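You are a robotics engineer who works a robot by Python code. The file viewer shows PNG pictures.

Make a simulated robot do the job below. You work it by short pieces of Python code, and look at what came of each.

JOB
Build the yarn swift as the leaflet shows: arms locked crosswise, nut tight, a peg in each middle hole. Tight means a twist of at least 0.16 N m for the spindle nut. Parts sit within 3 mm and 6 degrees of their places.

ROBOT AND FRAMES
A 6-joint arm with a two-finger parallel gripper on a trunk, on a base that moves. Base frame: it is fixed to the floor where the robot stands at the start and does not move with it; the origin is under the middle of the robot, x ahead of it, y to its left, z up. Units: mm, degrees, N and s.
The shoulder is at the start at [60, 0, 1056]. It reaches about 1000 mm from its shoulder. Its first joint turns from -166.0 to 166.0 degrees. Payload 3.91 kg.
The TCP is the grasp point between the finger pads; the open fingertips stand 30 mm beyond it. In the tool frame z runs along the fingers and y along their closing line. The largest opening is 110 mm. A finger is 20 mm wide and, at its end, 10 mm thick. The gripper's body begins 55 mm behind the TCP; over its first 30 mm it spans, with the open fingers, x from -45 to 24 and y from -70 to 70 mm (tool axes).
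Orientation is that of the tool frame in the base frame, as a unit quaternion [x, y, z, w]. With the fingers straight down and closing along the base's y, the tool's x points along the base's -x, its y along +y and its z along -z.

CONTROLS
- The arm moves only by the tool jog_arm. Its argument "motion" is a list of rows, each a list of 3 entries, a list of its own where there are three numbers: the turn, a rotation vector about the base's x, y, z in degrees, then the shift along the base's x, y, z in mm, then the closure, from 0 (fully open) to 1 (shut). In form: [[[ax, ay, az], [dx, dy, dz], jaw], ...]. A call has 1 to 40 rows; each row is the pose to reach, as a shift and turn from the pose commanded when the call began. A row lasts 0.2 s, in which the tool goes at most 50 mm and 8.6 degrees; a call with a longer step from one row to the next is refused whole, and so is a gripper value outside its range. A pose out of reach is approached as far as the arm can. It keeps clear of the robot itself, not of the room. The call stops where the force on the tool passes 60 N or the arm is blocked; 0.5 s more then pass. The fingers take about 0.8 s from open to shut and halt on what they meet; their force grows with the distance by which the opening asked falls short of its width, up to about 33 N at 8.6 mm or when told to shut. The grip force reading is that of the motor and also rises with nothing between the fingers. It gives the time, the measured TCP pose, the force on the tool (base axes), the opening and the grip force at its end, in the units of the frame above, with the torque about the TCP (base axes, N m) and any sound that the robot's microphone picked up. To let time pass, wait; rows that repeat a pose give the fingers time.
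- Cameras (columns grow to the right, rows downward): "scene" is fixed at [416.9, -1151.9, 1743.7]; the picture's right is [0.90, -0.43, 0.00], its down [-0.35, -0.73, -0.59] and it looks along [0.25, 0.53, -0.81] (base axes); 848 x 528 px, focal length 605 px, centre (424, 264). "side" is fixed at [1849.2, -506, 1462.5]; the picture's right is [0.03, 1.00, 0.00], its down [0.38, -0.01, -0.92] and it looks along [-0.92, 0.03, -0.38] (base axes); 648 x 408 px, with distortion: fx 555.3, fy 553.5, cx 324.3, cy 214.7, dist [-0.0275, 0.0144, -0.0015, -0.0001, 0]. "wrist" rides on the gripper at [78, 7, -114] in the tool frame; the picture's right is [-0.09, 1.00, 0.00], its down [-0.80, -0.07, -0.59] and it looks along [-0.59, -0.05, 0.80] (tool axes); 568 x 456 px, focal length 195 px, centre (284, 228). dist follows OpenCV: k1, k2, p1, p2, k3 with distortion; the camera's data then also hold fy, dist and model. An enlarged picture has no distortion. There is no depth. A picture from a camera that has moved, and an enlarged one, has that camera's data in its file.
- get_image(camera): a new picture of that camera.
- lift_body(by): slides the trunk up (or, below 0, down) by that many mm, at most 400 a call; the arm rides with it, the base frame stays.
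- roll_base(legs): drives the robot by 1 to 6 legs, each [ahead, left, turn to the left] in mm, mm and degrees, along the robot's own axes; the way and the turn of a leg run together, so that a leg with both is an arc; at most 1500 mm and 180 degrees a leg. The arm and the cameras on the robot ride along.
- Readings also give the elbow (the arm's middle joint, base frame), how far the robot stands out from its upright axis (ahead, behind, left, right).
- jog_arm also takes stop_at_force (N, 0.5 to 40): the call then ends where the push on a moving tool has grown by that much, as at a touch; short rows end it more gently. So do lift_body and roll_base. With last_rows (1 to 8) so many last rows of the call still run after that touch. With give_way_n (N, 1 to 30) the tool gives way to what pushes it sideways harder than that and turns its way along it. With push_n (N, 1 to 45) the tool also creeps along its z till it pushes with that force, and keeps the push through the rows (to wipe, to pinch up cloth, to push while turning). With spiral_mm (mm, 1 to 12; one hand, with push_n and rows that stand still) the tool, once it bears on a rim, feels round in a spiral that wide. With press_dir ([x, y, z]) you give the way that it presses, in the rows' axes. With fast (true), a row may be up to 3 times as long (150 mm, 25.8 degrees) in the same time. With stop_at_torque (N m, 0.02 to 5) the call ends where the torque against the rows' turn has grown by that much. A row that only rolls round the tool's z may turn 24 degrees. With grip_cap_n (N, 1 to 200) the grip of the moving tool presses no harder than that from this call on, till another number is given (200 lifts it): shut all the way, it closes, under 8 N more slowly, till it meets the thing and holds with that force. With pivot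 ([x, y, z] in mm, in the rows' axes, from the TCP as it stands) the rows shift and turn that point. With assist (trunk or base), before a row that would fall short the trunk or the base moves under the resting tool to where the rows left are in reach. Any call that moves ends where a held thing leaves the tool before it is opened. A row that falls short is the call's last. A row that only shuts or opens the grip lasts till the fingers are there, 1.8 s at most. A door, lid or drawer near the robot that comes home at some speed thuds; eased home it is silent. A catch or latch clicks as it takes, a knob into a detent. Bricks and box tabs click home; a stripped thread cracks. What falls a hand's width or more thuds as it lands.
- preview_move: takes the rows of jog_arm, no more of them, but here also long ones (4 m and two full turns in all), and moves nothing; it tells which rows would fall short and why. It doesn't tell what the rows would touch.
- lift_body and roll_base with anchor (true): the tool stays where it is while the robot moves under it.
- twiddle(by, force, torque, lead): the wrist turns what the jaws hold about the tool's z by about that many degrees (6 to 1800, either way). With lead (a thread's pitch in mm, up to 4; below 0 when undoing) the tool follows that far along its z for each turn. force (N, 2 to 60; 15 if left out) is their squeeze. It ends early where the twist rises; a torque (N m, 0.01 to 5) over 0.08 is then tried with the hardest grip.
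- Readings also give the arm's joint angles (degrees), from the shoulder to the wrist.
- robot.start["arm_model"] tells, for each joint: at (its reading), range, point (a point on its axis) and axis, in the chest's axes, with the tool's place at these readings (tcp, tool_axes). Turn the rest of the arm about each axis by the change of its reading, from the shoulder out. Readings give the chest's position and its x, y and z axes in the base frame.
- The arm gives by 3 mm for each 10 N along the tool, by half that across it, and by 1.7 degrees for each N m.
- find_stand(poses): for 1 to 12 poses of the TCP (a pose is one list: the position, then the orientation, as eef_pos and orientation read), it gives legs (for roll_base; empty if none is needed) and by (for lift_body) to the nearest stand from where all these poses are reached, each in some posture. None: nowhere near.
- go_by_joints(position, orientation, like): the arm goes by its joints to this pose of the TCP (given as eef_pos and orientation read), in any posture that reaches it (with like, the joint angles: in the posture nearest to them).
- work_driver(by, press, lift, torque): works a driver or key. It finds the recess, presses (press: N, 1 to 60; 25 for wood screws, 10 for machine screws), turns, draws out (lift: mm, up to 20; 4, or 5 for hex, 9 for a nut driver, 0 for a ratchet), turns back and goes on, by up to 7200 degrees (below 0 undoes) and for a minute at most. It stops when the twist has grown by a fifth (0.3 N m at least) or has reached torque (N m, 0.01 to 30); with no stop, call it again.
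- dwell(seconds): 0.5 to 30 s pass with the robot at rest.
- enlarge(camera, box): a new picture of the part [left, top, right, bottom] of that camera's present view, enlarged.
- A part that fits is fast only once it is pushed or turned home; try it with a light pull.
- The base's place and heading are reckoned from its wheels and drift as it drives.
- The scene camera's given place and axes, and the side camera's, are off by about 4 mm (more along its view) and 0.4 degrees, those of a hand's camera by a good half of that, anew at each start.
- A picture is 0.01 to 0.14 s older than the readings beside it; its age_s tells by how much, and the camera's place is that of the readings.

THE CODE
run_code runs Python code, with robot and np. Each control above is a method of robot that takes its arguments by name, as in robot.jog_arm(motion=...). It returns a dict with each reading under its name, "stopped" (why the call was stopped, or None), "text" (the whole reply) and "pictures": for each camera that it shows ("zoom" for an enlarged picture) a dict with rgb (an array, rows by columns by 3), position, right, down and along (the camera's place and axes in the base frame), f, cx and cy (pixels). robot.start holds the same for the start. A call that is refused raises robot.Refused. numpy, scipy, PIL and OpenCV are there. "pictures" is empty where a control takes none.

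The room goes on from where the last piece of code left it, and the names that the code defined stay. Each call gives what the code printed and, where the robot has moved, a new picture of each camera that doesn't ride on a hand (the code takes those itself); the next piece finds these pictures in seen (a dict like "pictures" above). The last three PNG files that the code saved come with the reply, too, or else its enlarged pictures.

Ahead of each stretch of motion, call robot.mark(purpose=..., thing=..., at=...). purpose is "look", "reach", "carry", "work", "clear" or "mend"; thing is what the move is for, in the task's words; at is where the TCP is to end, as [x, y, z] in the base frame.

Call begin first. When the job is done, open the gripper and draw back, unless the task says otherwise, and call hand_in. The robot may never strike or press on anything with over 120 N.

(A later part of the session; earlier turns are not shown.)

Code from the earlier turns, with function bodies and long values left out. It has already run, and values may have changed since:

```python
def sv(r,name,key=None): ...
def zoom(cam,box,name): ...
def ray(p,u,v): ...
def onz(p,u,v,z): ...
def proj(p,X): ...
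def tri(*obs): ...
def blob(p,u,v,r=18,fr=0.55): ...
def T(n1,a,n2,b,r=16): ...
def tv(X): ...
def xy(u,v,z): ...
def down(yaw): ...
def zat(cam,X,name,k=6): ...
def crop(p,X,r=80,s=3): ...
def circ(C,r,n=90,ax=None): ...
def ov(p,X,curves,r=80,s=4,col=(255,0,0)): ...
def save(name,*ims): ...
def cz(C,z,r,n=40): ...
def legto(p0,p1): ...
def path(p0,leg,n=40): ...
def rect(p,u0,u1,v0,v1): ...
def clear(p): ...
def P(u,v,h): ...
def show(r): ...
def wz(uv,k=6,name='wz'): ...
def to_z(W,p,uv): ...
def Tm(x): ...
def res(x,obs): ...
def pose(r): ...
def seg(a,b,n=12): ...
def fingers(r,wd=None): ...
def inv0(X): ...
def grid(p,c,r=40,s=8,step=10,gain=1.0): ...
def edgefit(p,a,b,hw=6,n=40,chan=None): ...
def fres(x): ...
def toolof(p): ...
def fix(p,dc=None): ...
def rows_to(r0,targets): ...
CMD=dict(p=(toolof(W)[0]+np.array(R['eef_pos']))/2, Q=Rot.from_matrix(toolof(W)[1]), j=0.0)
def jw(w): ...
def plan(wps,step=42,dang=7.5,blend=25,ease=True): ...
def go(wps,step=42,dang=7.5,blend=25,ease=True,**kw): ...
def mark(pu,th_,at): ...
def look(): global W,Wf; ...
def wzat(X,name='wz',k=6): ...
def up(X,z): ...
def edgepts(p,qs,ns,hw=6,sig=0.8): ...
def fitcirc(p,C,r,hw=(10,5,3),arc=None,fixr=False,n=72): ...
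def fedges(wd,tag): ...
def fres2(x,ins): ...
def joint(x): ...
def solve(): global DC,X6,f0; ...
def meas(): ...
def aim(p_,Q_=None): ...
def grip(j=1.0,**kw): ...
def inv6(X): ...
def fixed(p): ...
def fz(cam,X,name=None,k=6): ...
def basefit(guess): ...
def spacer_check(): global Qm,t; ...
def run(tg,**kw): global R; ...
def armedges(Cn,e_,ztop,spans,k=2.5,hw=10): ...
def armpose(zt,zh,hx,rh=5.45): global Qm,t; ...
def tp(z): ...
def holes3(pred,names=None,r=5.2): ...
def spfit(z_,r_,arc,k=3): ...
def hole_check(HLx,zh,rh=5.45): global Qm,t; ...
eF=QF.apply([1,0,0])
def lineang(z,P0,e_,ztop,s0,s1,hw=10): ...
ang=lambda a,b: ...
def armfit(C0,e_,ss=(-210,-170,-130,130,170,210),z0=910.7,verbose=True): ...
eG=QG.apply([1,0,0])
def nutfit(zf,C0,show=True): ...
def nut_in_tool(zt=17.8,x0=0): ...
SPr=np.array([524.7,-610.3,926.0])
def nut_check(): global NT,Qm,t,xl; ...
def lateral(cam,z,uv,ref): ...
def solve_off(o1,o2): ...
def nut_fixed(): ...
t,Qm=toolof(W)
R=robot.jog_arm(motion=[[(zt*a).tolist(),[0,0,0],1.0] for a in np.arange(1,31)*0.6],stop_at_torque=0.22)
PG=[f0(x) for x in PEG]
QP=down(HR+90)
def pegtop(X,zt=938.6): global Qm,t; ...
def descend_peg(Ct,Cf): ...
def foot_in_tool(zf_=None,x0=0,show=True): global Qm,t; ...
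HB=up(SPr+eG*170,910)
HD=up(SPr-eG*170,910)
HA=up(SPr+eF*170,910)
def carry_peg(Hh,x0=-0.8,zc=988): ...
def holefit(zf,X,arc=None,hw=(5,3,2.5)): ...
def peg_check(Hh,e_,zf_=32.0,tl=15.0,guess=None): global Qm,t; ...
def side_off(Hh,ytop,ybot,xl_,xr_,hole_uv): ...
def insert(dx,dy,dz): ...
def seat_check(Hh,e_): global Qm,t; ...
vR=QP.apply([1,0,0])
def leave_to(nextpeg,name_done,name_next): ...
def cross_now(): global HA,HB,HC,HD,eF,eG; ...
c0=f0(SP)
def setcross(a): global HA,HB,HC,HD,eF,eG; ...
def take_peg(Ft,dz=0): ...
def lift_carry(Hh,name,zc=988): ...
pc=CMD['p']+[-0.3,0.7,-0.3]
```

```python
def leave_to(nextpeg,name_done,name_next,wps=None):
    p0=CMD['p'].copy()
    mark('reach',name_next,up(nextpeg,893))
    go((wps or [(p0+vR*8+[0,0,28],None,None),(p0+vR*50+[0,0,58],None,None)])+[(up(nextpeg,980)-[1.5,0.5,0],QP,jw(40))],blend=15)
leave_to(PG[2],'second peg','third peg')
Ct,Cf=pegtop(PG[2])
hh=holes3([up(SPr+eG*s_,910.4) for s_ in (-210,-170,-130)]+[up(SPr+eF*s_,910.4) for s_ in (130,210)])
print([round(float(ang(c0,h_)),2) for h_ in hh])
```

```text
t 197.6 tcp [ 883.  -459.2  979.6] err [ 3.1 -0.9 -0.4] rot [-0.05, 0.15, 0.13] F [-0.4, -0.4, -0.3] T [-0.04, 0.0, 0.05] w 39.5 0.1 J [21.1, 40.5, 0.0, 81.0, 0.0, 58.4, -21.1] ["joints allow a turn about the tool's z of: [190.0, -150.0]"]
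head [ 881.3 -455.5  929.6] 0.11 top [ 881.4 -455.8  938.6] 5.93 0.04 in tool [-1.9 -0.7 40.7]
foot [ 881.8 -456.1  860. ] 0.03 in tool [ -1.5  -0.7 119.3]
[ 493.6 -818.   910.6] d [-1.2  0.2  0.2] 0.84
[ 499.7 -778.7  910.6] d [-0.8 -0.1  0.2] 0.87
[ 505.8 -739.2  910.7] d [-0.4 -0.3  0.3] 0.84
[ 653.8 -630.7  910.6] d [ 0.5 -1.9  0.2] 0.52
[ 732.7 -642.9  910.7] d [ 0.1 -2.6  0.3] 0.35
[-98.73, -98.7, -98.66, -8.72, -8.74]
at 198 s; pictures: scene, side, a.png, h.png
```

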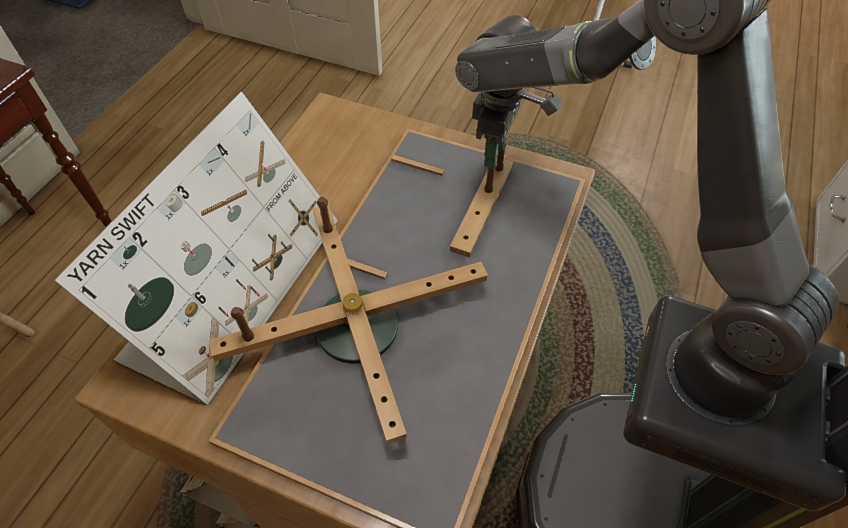

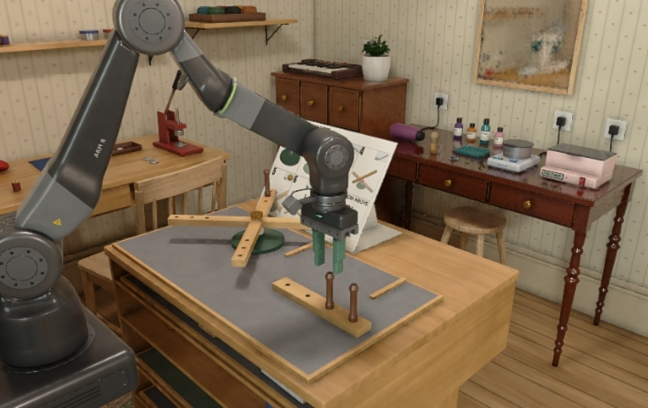

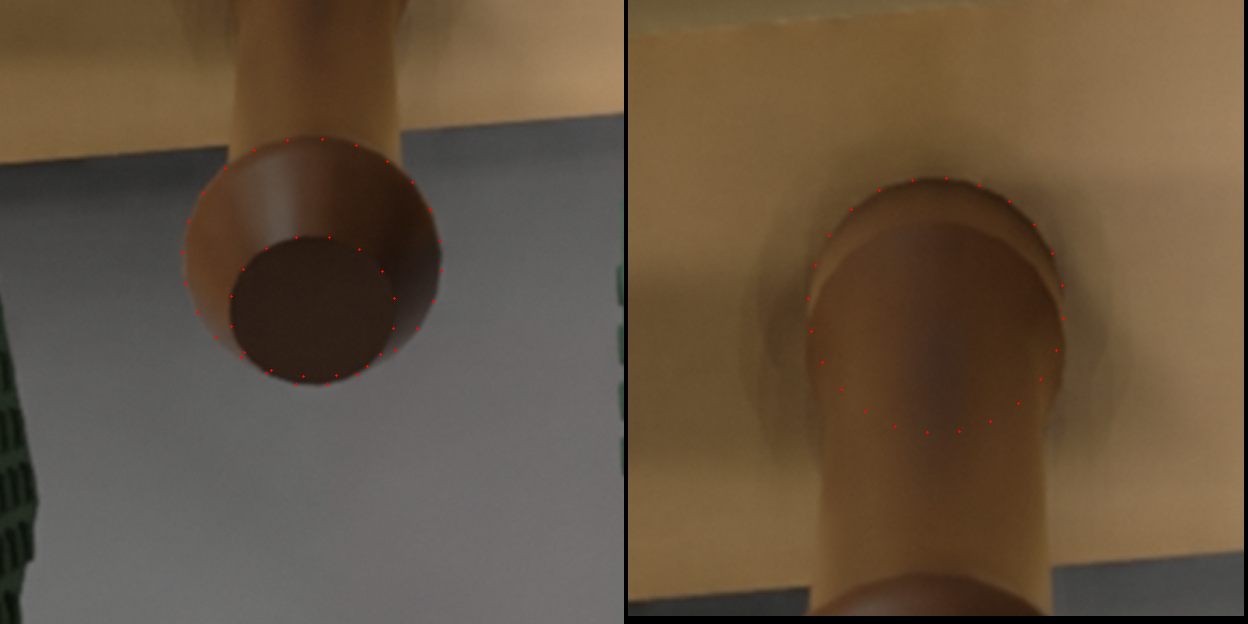

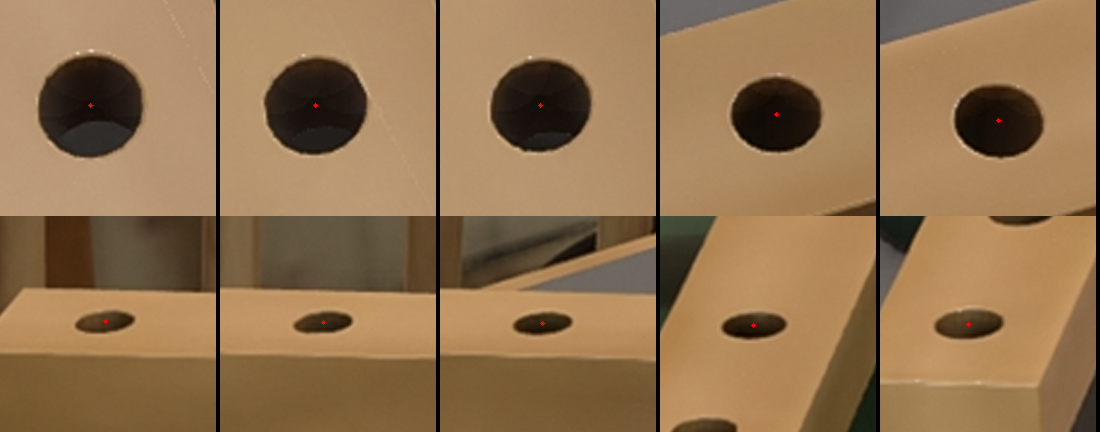

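```python
setcross(81.3)
descend_peg(Ct+vR*0.8+[0.6,0,0],Cf+vR*0.8+[0.6,0,-0.5])
Ft,im=foot_in_tool()
save('a.png',im,crop(fz('side',t),t,150,2.2))
```

```text
t 199.1 tcp [ 881.5 -457.9  891.9] err [ 1.  -0.8 -1.8] rot [-0.35, -0.21, 0.28] F [-0.3, -0.3, 0.9] T [-0.02, 0.03, 0.0] w 36.9 0.1 J [21.1, 48.8, 0.0, 83.5, 0.0, 47.9, -21.1] ["joints allow a turn about the tool's z of: [190.0, -150.0]"]
foot in tool [-1.32, -0.53, 33.71] 0.03
at 199 s; pictures: scene, side, a.png
```

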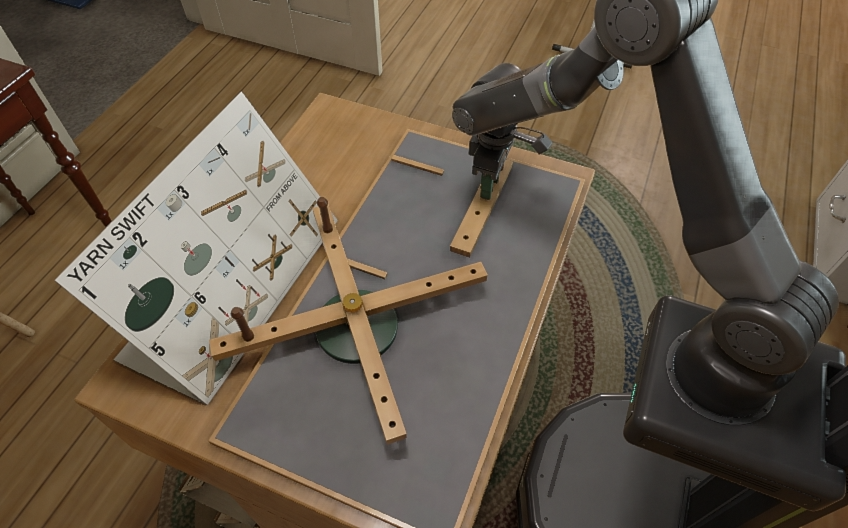

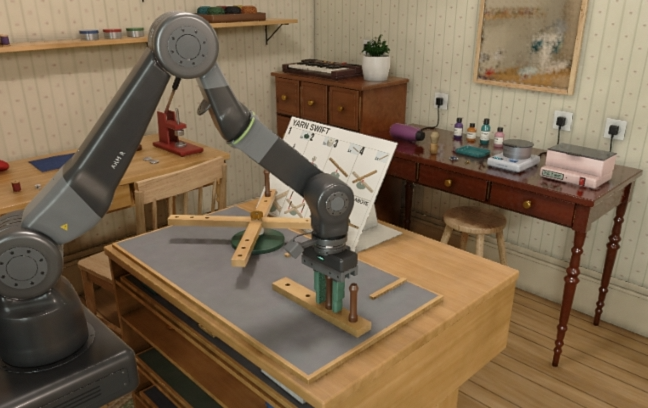

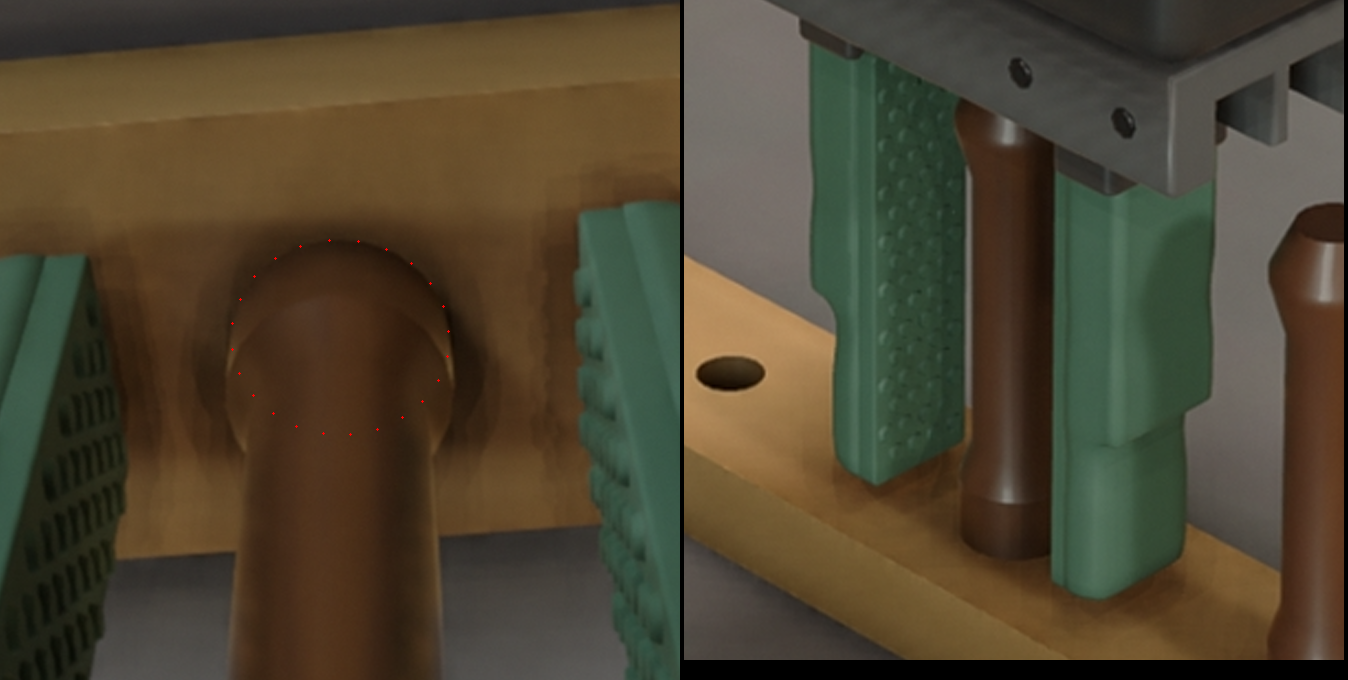

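```python
take_peg(np.array([-0.6,-0.5,32.5]),0)
assert 16<R['gripper_width']<20 and np.linalg.norm(R['ft_force'])<6
lift_carry(HD,'third peg')
Ch,ten,foot,g=peg_check(HD,-eG,zf_=32.5)
```

```text
t 200.4 tcp [ 881.8 -457.8  892.1] err [ 1.3 -1.4 -1.6] rot [0.3, 0.11, 0.28] F [-0.3, -0.8, -0.3] T [-0.02, -0.01, 0.02] w 17.6 33.7 J [21.1, 48.7, 0.0, 83.7, 0.1, 47.3, -21.2] ['mean force: [-0.2, -0.04, 0.07]', "joints allow a turn about the tool's z of: [190.0, -150.0]"]
t 205.3 tcp [ 498.6 -777.3  966.4] err [ 0.6  0.5 -3.6] rot [0.05, 0.1, 0.13] F [0.4, -0.1, 1.4] T [0.02, -0.01, -0.04] w 17.6 32.9 J [-35.3, 41.4, 0.0, 81.7, 0.1, 56.6, 35.3] ["joints allow a turn about the tool's z of: [130.0, -200.0]"]
foot [0.26, 0.1, 32.5] 0.02 tenon [0.5, 0.1, 47.5] 0.01
neighbour 40 [499.21, -778.81, 910.0] 0.07
hole [499.17, -779.0, 910.0] 0.05 in tool [1.06, 0.28, 56.91]
tenon - hole [-0.18, 0.57, 9.41] by neighbour [-0.22, 0.38, 9.41] foot - hole [-0.26, 0.79, 24.41]
at 205 s; pictures: scene, side, a.png, h.png
```

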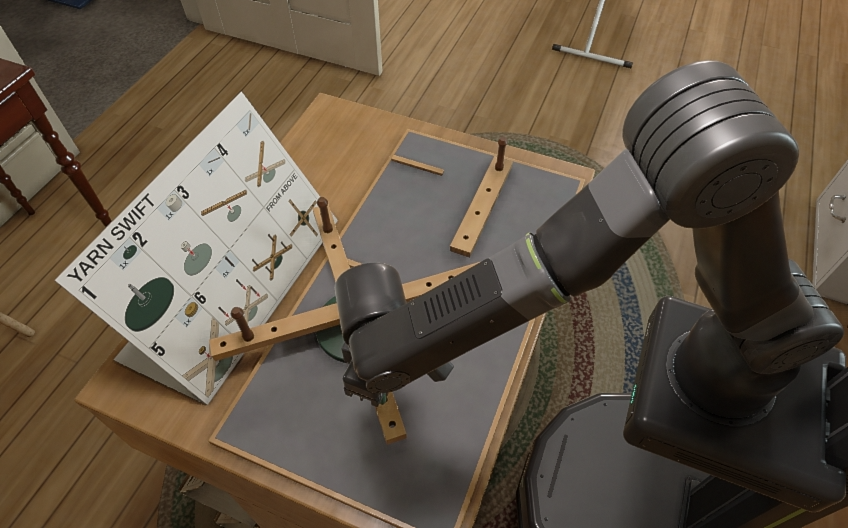

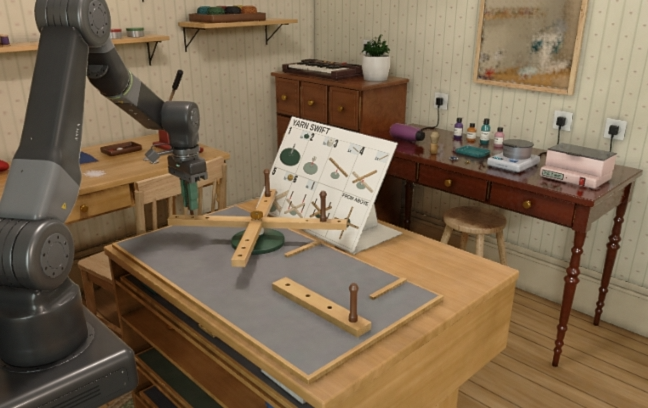

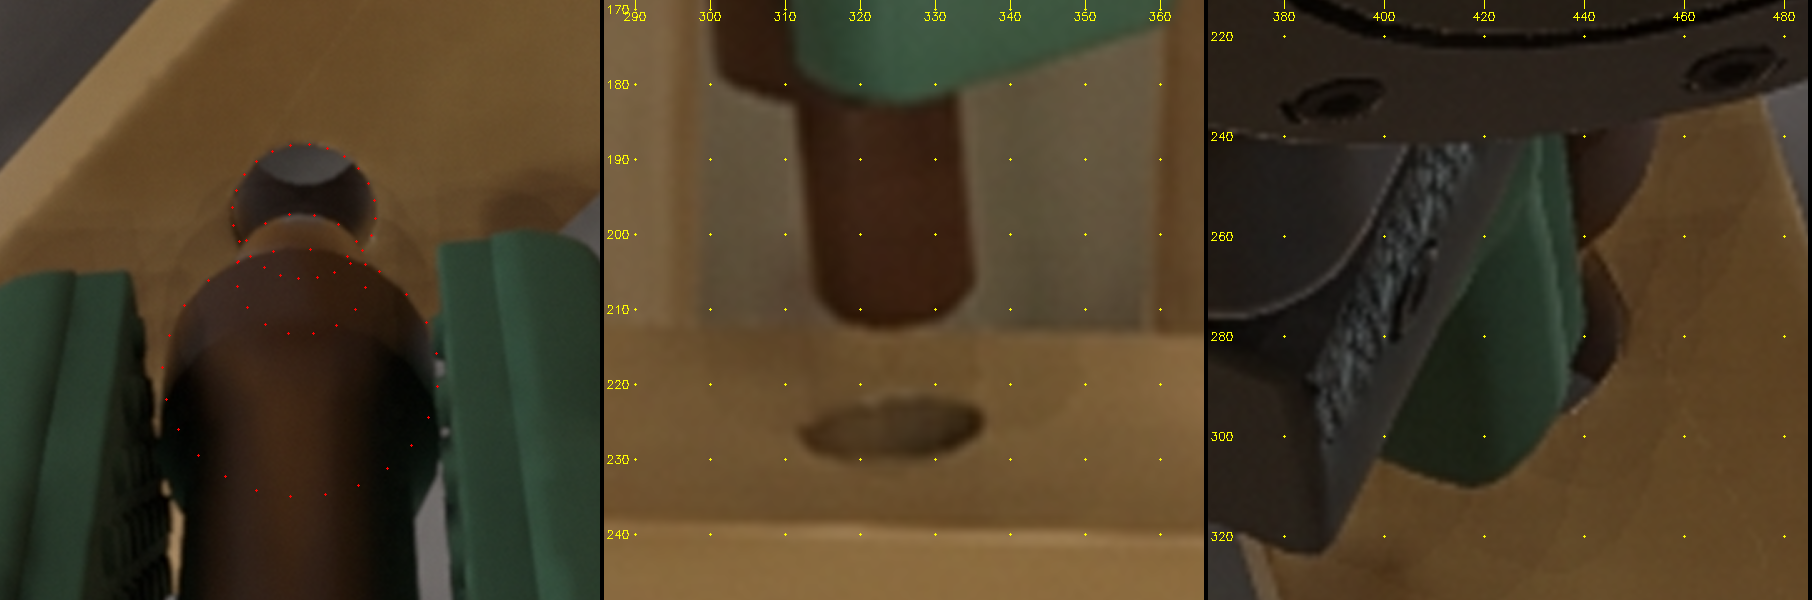

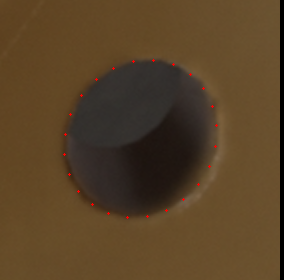

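```python
go([(CMD['p']+[0.5,-0.9,-6],None,None)],step=6,ease=False)
Ch,ten,foot,g=peg_check(HD,-eG,zf_=32.5)
```

```text
t 205.9 tcp [ 499.9 -778.   962.5] err [ 1.4  0.7 -1.5] rot [0.05, 0.1, 0.13] F [0.7, 0.6, 0.2] T [0.0, -0.02, -0.01] w 17.6 33.2 J [-35.4, 41.6, 0.0, 82.3, 0.1, 55.8, 35.4] ["joints allow a turn about the tool's z of: [130.0, -200.0]"]
foot [0.26, 0.13, 32.5] 0.04 tenon [0.34, 0.02, 47.5] 0.02
neighbour 40 [498.61, -777.73, 910.0] 0.05
hole [498.67, -777.75, 910.0] 0.08 in tool [-1.33, 1.01, 53.47]
tenon - hole [1.86, -0.65, 5.96] by neighbour [1.92, -0.67, 5.96] foot - hole [1.77, -0.65, 20.96]
at 206 s; pictures: scene, side, a.png, h.png
```

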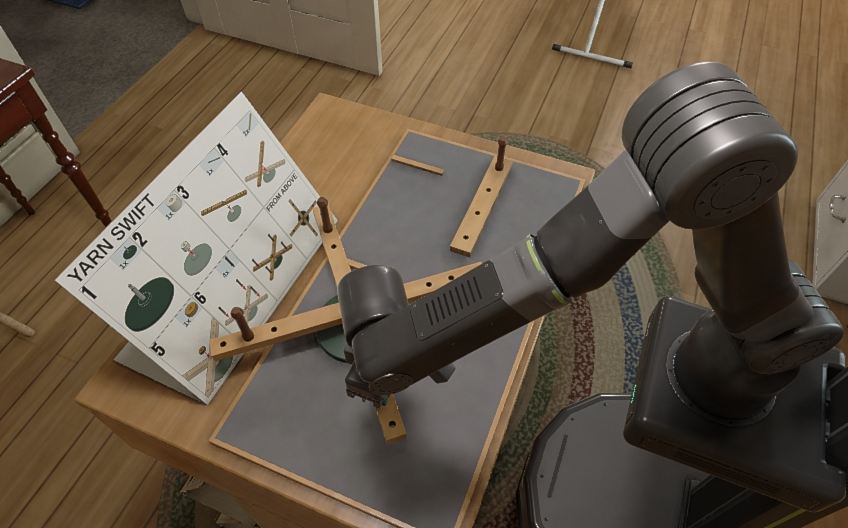

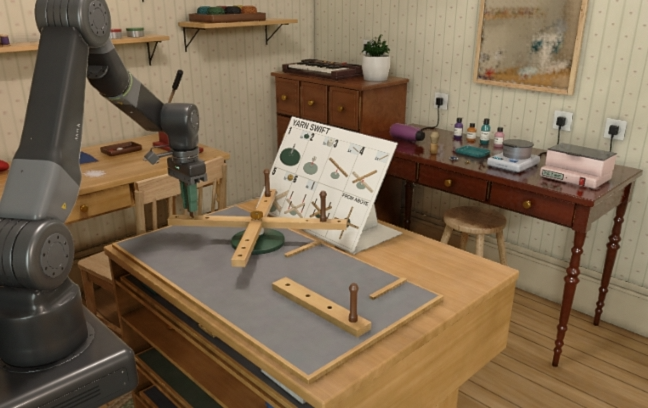

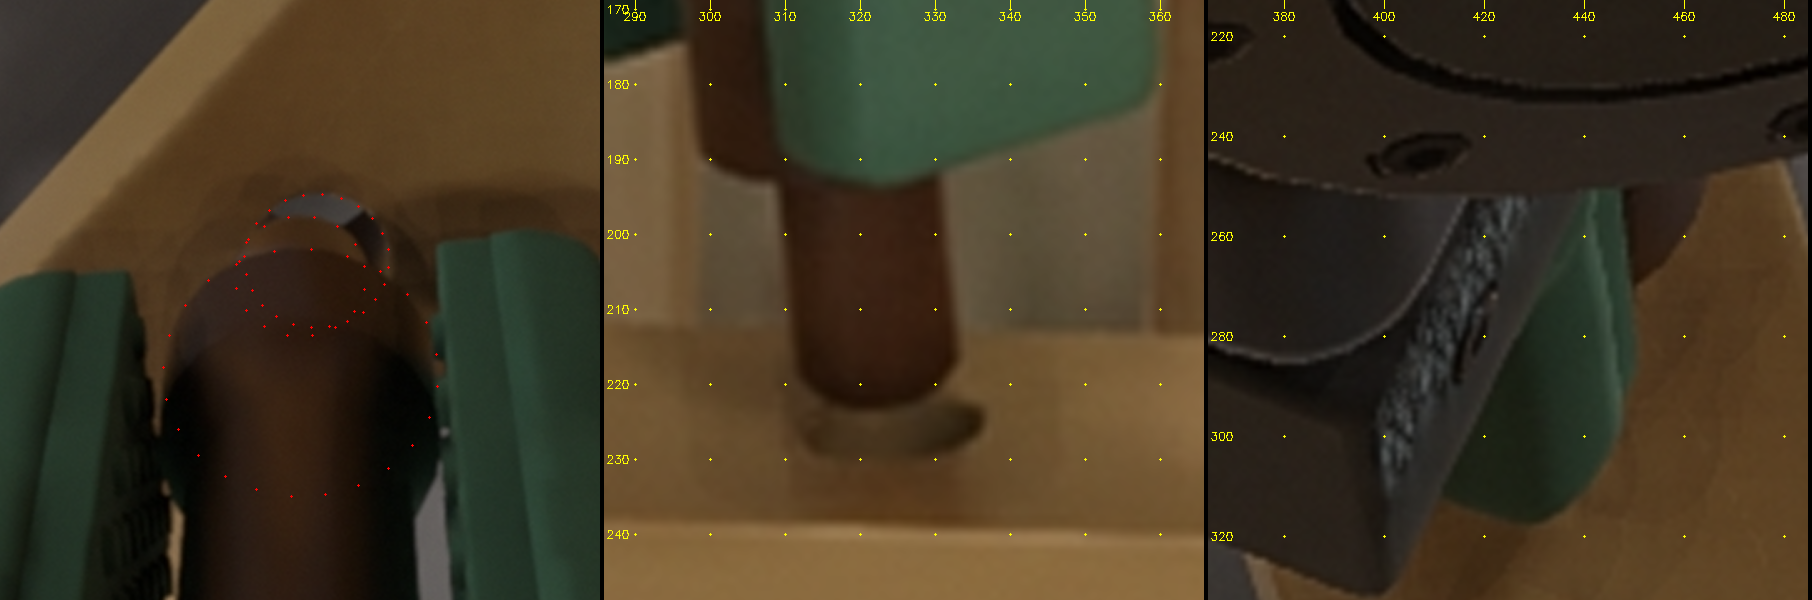

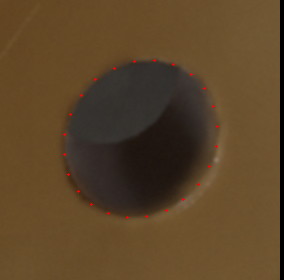

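```python
insert(-1.4,0.2,18.6)
seat_check(HD,-eG)
```

```text
t 207.5 tcp [ 497.5 -778.4  945.3] err [ 0.4  0.1 -0.1] rot [0.05, 0.1, 0.13] F [0.3, 0.9, 0.3] T [0.03, 0.01, -0.03] w 17.6 33.1 J [-35.3, 43.5, 0.0, 82.6, 0.1, 53.7, 35.3] ["joints allow a turn about the tool's z of: [130.0, -200.0]"]
foot z 913.1
opposite end hole, px from level: [-3.5  2.6]
at 208 s; pictures: scene, side, a.png
```

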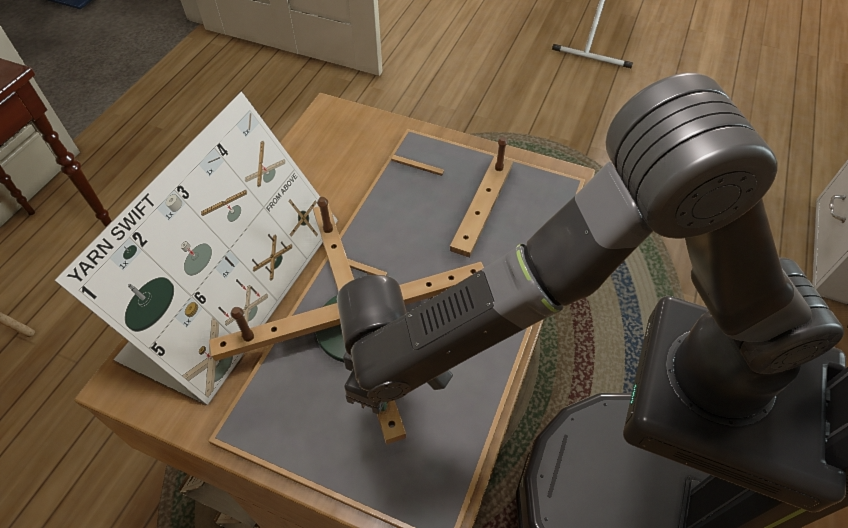

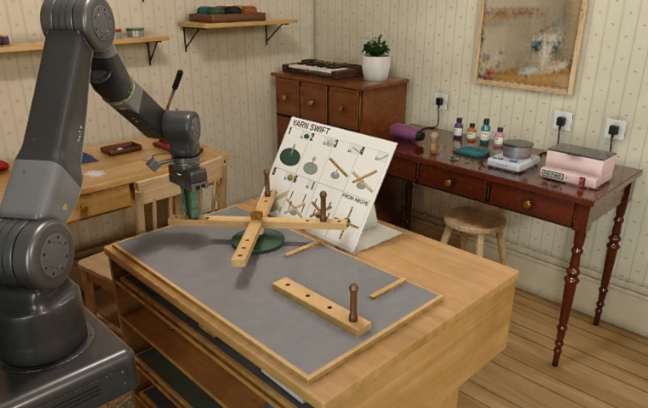

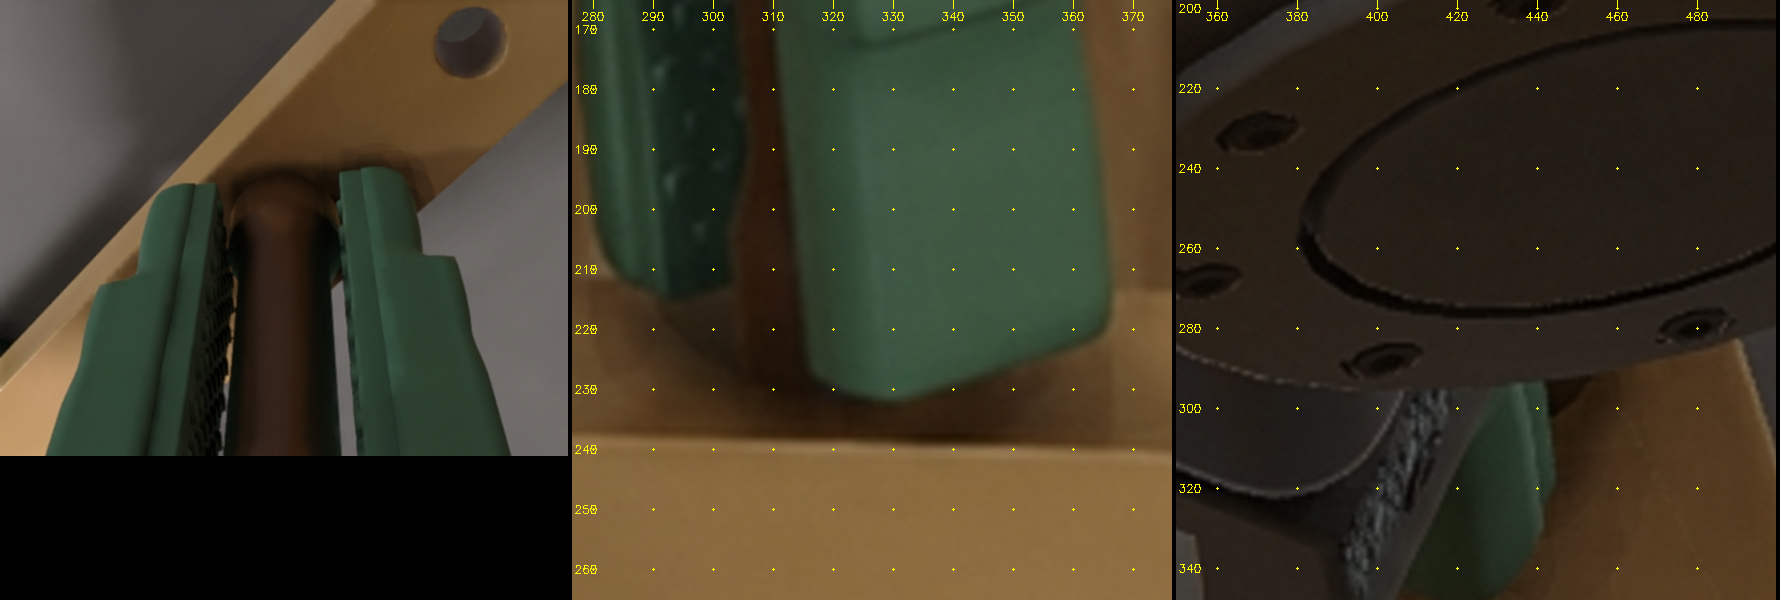

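```python
mark('clear','third peg',CMD['p']+vR*50+[0,0,58])
run([(CMD['p'],CMD['Q'],jw(38))])
leave_to(PG[3],'third peg','fourth peg')
Ct,Cf=pegtop(PG[3])
hh=holes3([up(SPr+eG*s_,910.4) for s_ in (-210,-130)]+[up(SPr+eF*s_,910.4) for s_ in (130,170,210)])
print([round(float(ang(c0,h_)),2) for h_ in hh])
```

```text
t 208.4 tcp [ 499.3 -777.8  943.9] err [ 2.2  0.7 -1.5] rot [0.05, 0.1, 0.13] F [-0.7, 0.0, 0.0] T [0.01, -0.01, 0.0] w 37.6 0.1 J [-35.3, 43.4, 0.0, 82.7, 0.1, 53.8, 35.3] ['mean force: [0.01, -0.29, 0.06]', "joints allow a turn about the tool's z of: [130.0, -200.0]"]
t 212.9 tcp [ 931.8 -417.1  979.4] err [ 1.8 -0.2 -0.6] rot [-0.01, 0.26, 0.28] F [-0.7, -0.7, -0.7] T [0.0, 0.0, 0.0] w 39.4 0.0 J [27.7, 44.0, 0.0, 74.3, 0.4, 61.7, -28.0] ["joints allow a turn about the tool's z of: [200.0, -140.0]"]
head [ 930.  -414.3  929.6] 0.09 top [ 930.2 -414.7  938.6] 5.93 0.04 in tool [-2.3  0.9 41.1]
foot [ 930.5 -414.9  860. ] 0.03 in tool [ -1.7   0.2 119.7]
[ 494.  -817.9  910.4] d [1.1 0.  0. ] 0.87
[ 505.4 -740.5  909.4] d [ 0.3 -1.7 -1. ] 0.67
[ 653.9 -630.5  910.5] d [ 0.7 -0.5  0.1] 0.52
[ 693.3 -636.6  910.6] d [ 0.6 -0.6  0.2] 0.46
[ 732.8 -642.6  910.5] d [ 0.5 -0.5  0.1] 0.4
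[-98.61, -98.75, -8.62, -8.66, -8.66]
at 213 s; pictures: scene, side, a.png, h.png
```

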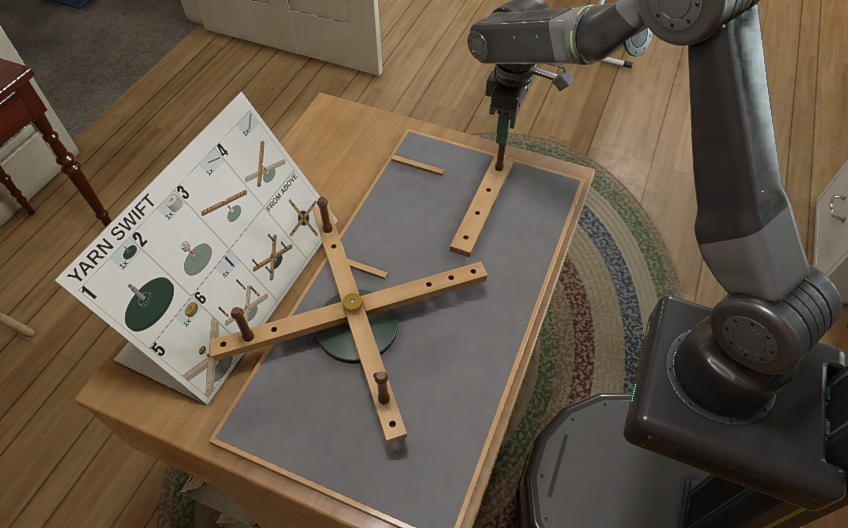

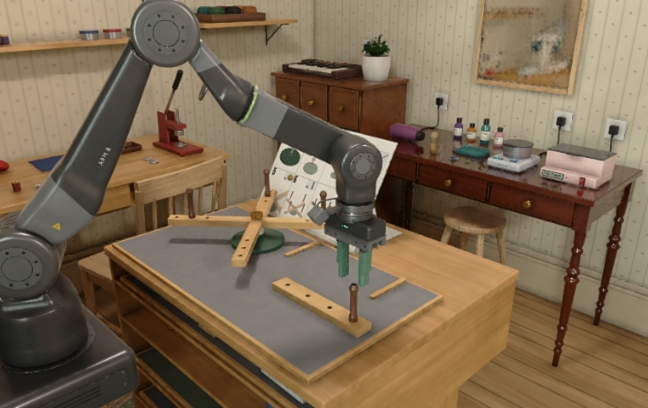

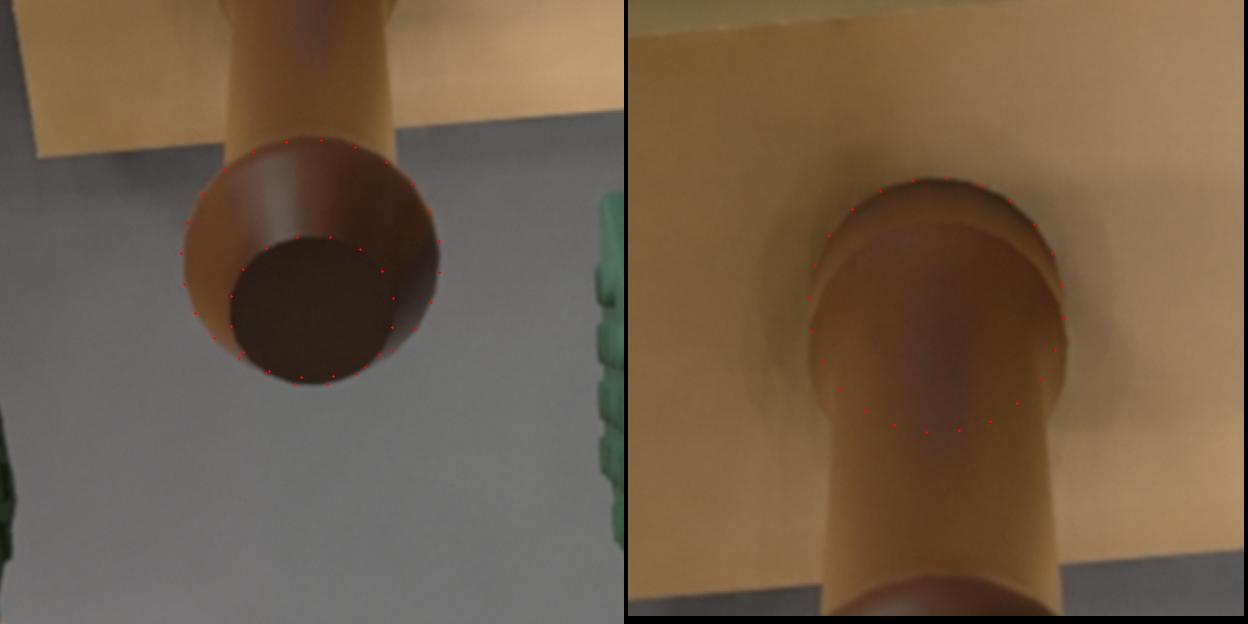

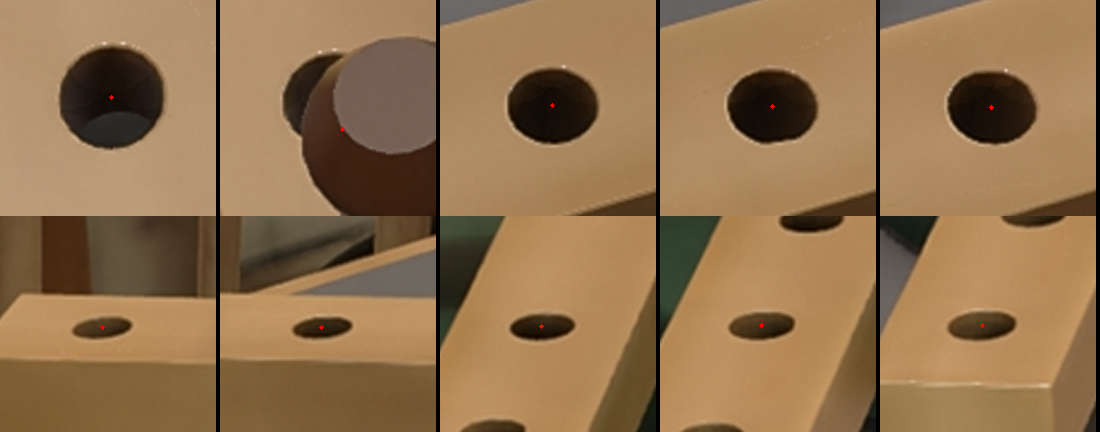

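```python
descend_peg(Ct+vR*0.5+[0.6,0,0],Cf+vR*0.5+[0.6,0,-0.5])
Ft,im=foot_in_tool()
save('a.png',im,crop(fz('side',t),t,150,2.2))
```

```text
t 214.5 tcp [ 929.8 -416.9  892. ] err [ 1.1 -0.7 -1.3] rot [0.0, -0.0, 0.03] F [0.2, 0.3, -0.7] T [0.0, 0.01, -0.02] w 36.5 0.0 J [27.2, 51.6, 0.0, 77.1, 0.1, 51.3, -27.1] ["joints allow a turn about the tool's z of: [200.0, -140.0]"]
foot in tool [-0.22, -2.64, 32.7] 0.08
at 215 s; pictures: scene, side, a.png
```

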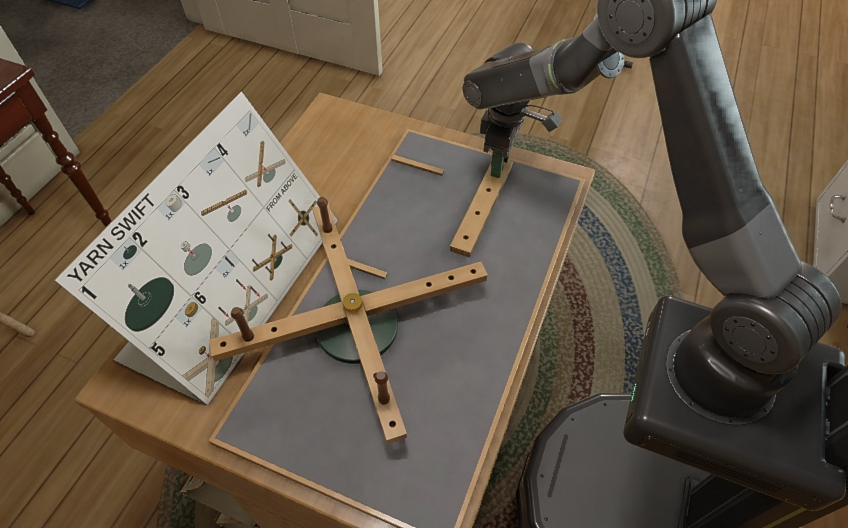

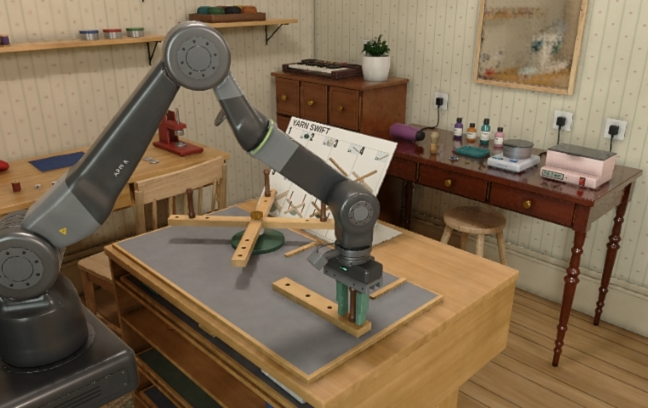

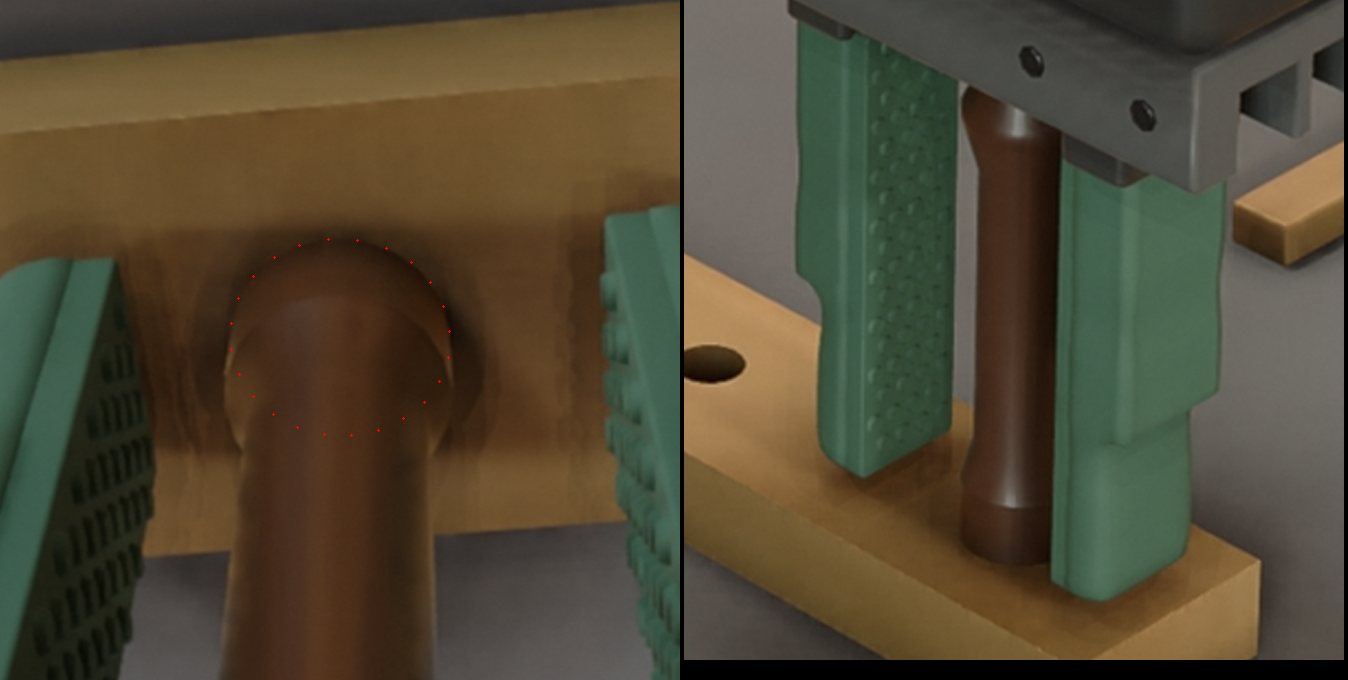

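```python
take_peg(np.array([-0.2,-2.5,32.7]),0)
assert 16<R['gripper_width']<20 and np.linalg.norm(R['ft_force'])<6
lift_carry(HA,'fourth peg',zc=984)
Ch,ten,foot,g=peg_check(HA,eF,zf_=32.7)
```

```text
t 215.6 tcp [ 932.3 -414.   892.9] err [ 1.9  0.6 -0.4] rot [-0.1, 0.05, 0.03] F [-0.6, -0.7, -0.9] T [0.0, 0.01, -0.04] w 17.6 32.8 J [27.5, 51.7, 0.0, 76.7, 0.1, 51.6, -27.4] ['mean force: [0.25, 0.19, 0.45]', "joints allow a turn about the tool's z of: [200.0, -140.0]"]
t 219.6 tcp [ 690.8 -634.1  970.8] err [-0.9  1.4  0.8] rot [-0.15, -0.05, 0.03] F [1.1, 0.1, -0.6] T [0.01, -0.02, 0.03] w 17.6 33.2 J [-9.4, 33.8, 0.0, 95.3, 0.1, 51.0, 9.5] ["joints allow a turn about the tool's z of: [160.0, -180.0]"]
foot [0.07, 0.04, 32.7] 0.04 tenon [0.26, 0.01, 47.7] 0.01
neighbour 40 [691.9, -636.64, 910.0] 0.07
hole [691.92, -636.77, 910.0] 0.06 in tool [1.41, -0.52, 60.14]
tenon - hole [-1.13, 0.57, 12.44] by neighbour [-1.11, 0.44, 12.44] foot - hole [-1.25, 0.73, 27.44]
at 220 s; pictures: scene, side, a.png, h.png
```

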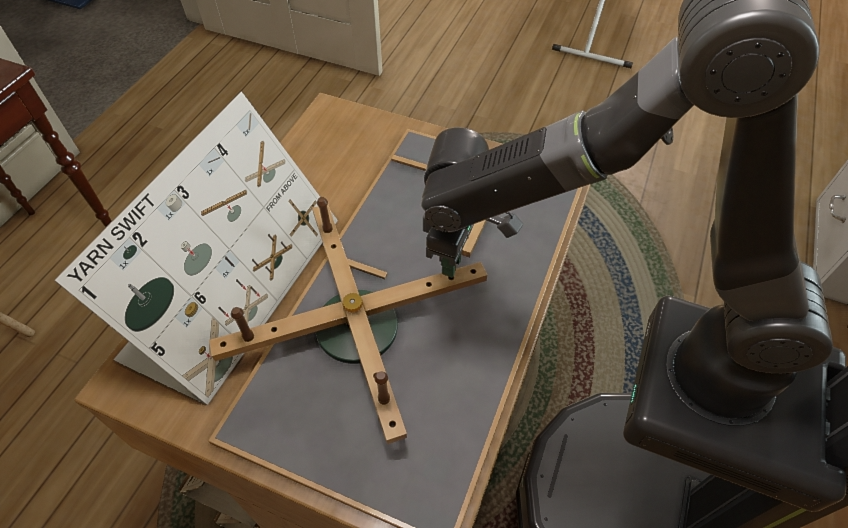

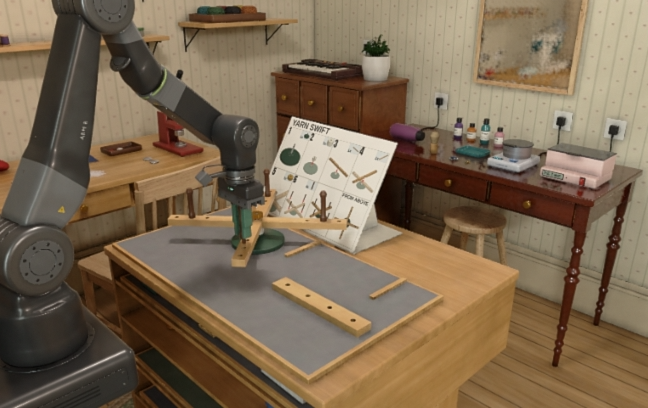

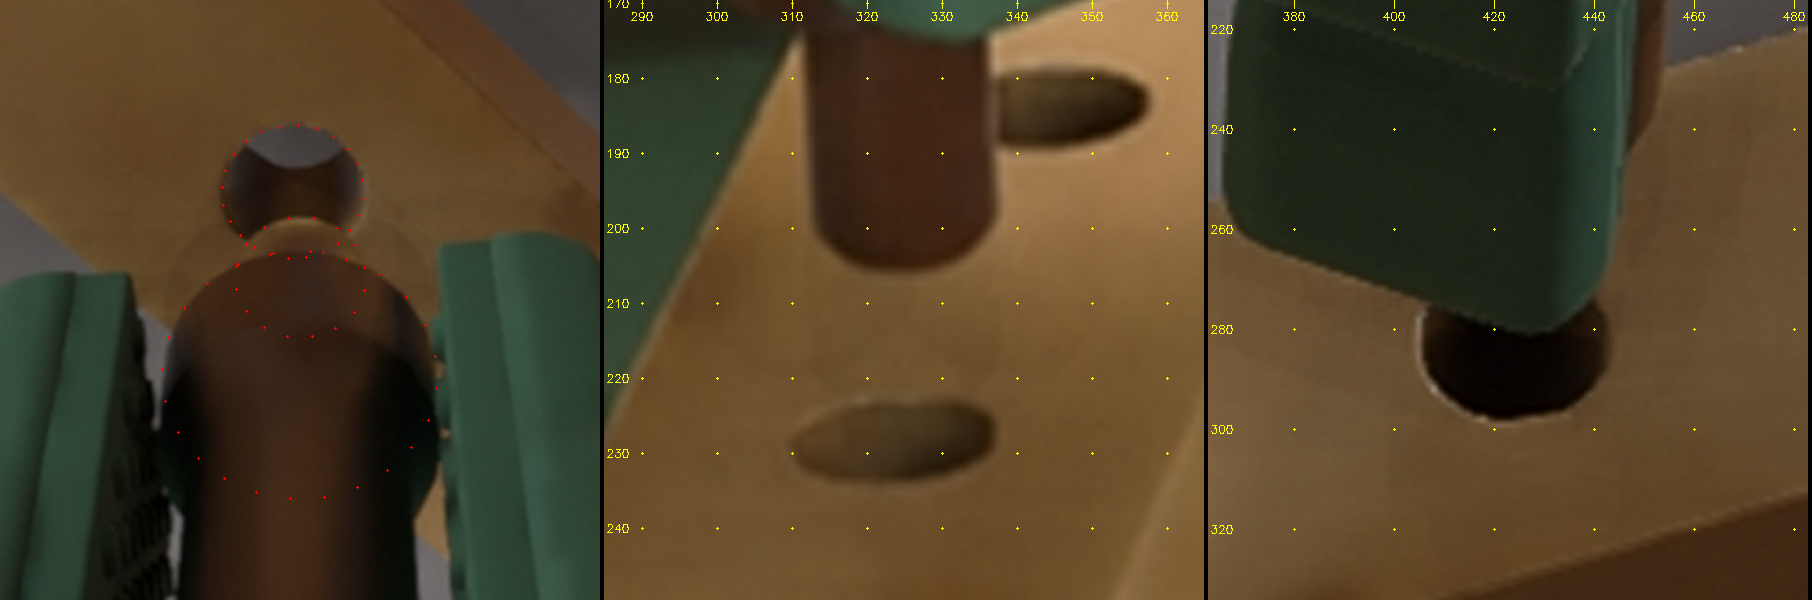

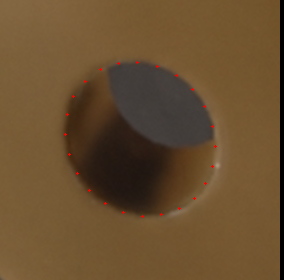

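```python
go([(CMD['p']+[0.8,-0.7,-7.5],None,None)],step=6,ease=False)
Ch,ten,foot,g=peg_check(HA,eF,zf_=32.7)
```

```text
t 220.3 tcp [ 693.5 -635.5  960.7] err [ 1.   0.7 -1.8] rot [-0.15, -0.05, 0.03] F [-0.6, -1.4, 0.4] T [-0.02, 0.01, 0.01] w 17.6 32.9 J [-9.4, 34.5, 0.0, 96.1, 0.1, 49.5, 9.5] ["joints allow a turn about the tool's z of: [160.0, -180.0]"]
foot [0.09, 0.07, 32.7] 0.04 tenon [0.14, -0.05, 47.7] 0.03
neighbour 40 [692.75, -636.87, 910.0] 0.06
hole [692.89, -637.01, 910.0] 0.06 in tool [0.21, 1.12, 51.44]
tenon - hole [0.85, 0.81, 3.74] by neighbour [0.99, 0.67, 3.74] foot - hole [0.74, 0.8, 18.74]
at 220 s; pictures: scene, side, a.png, h.png
```

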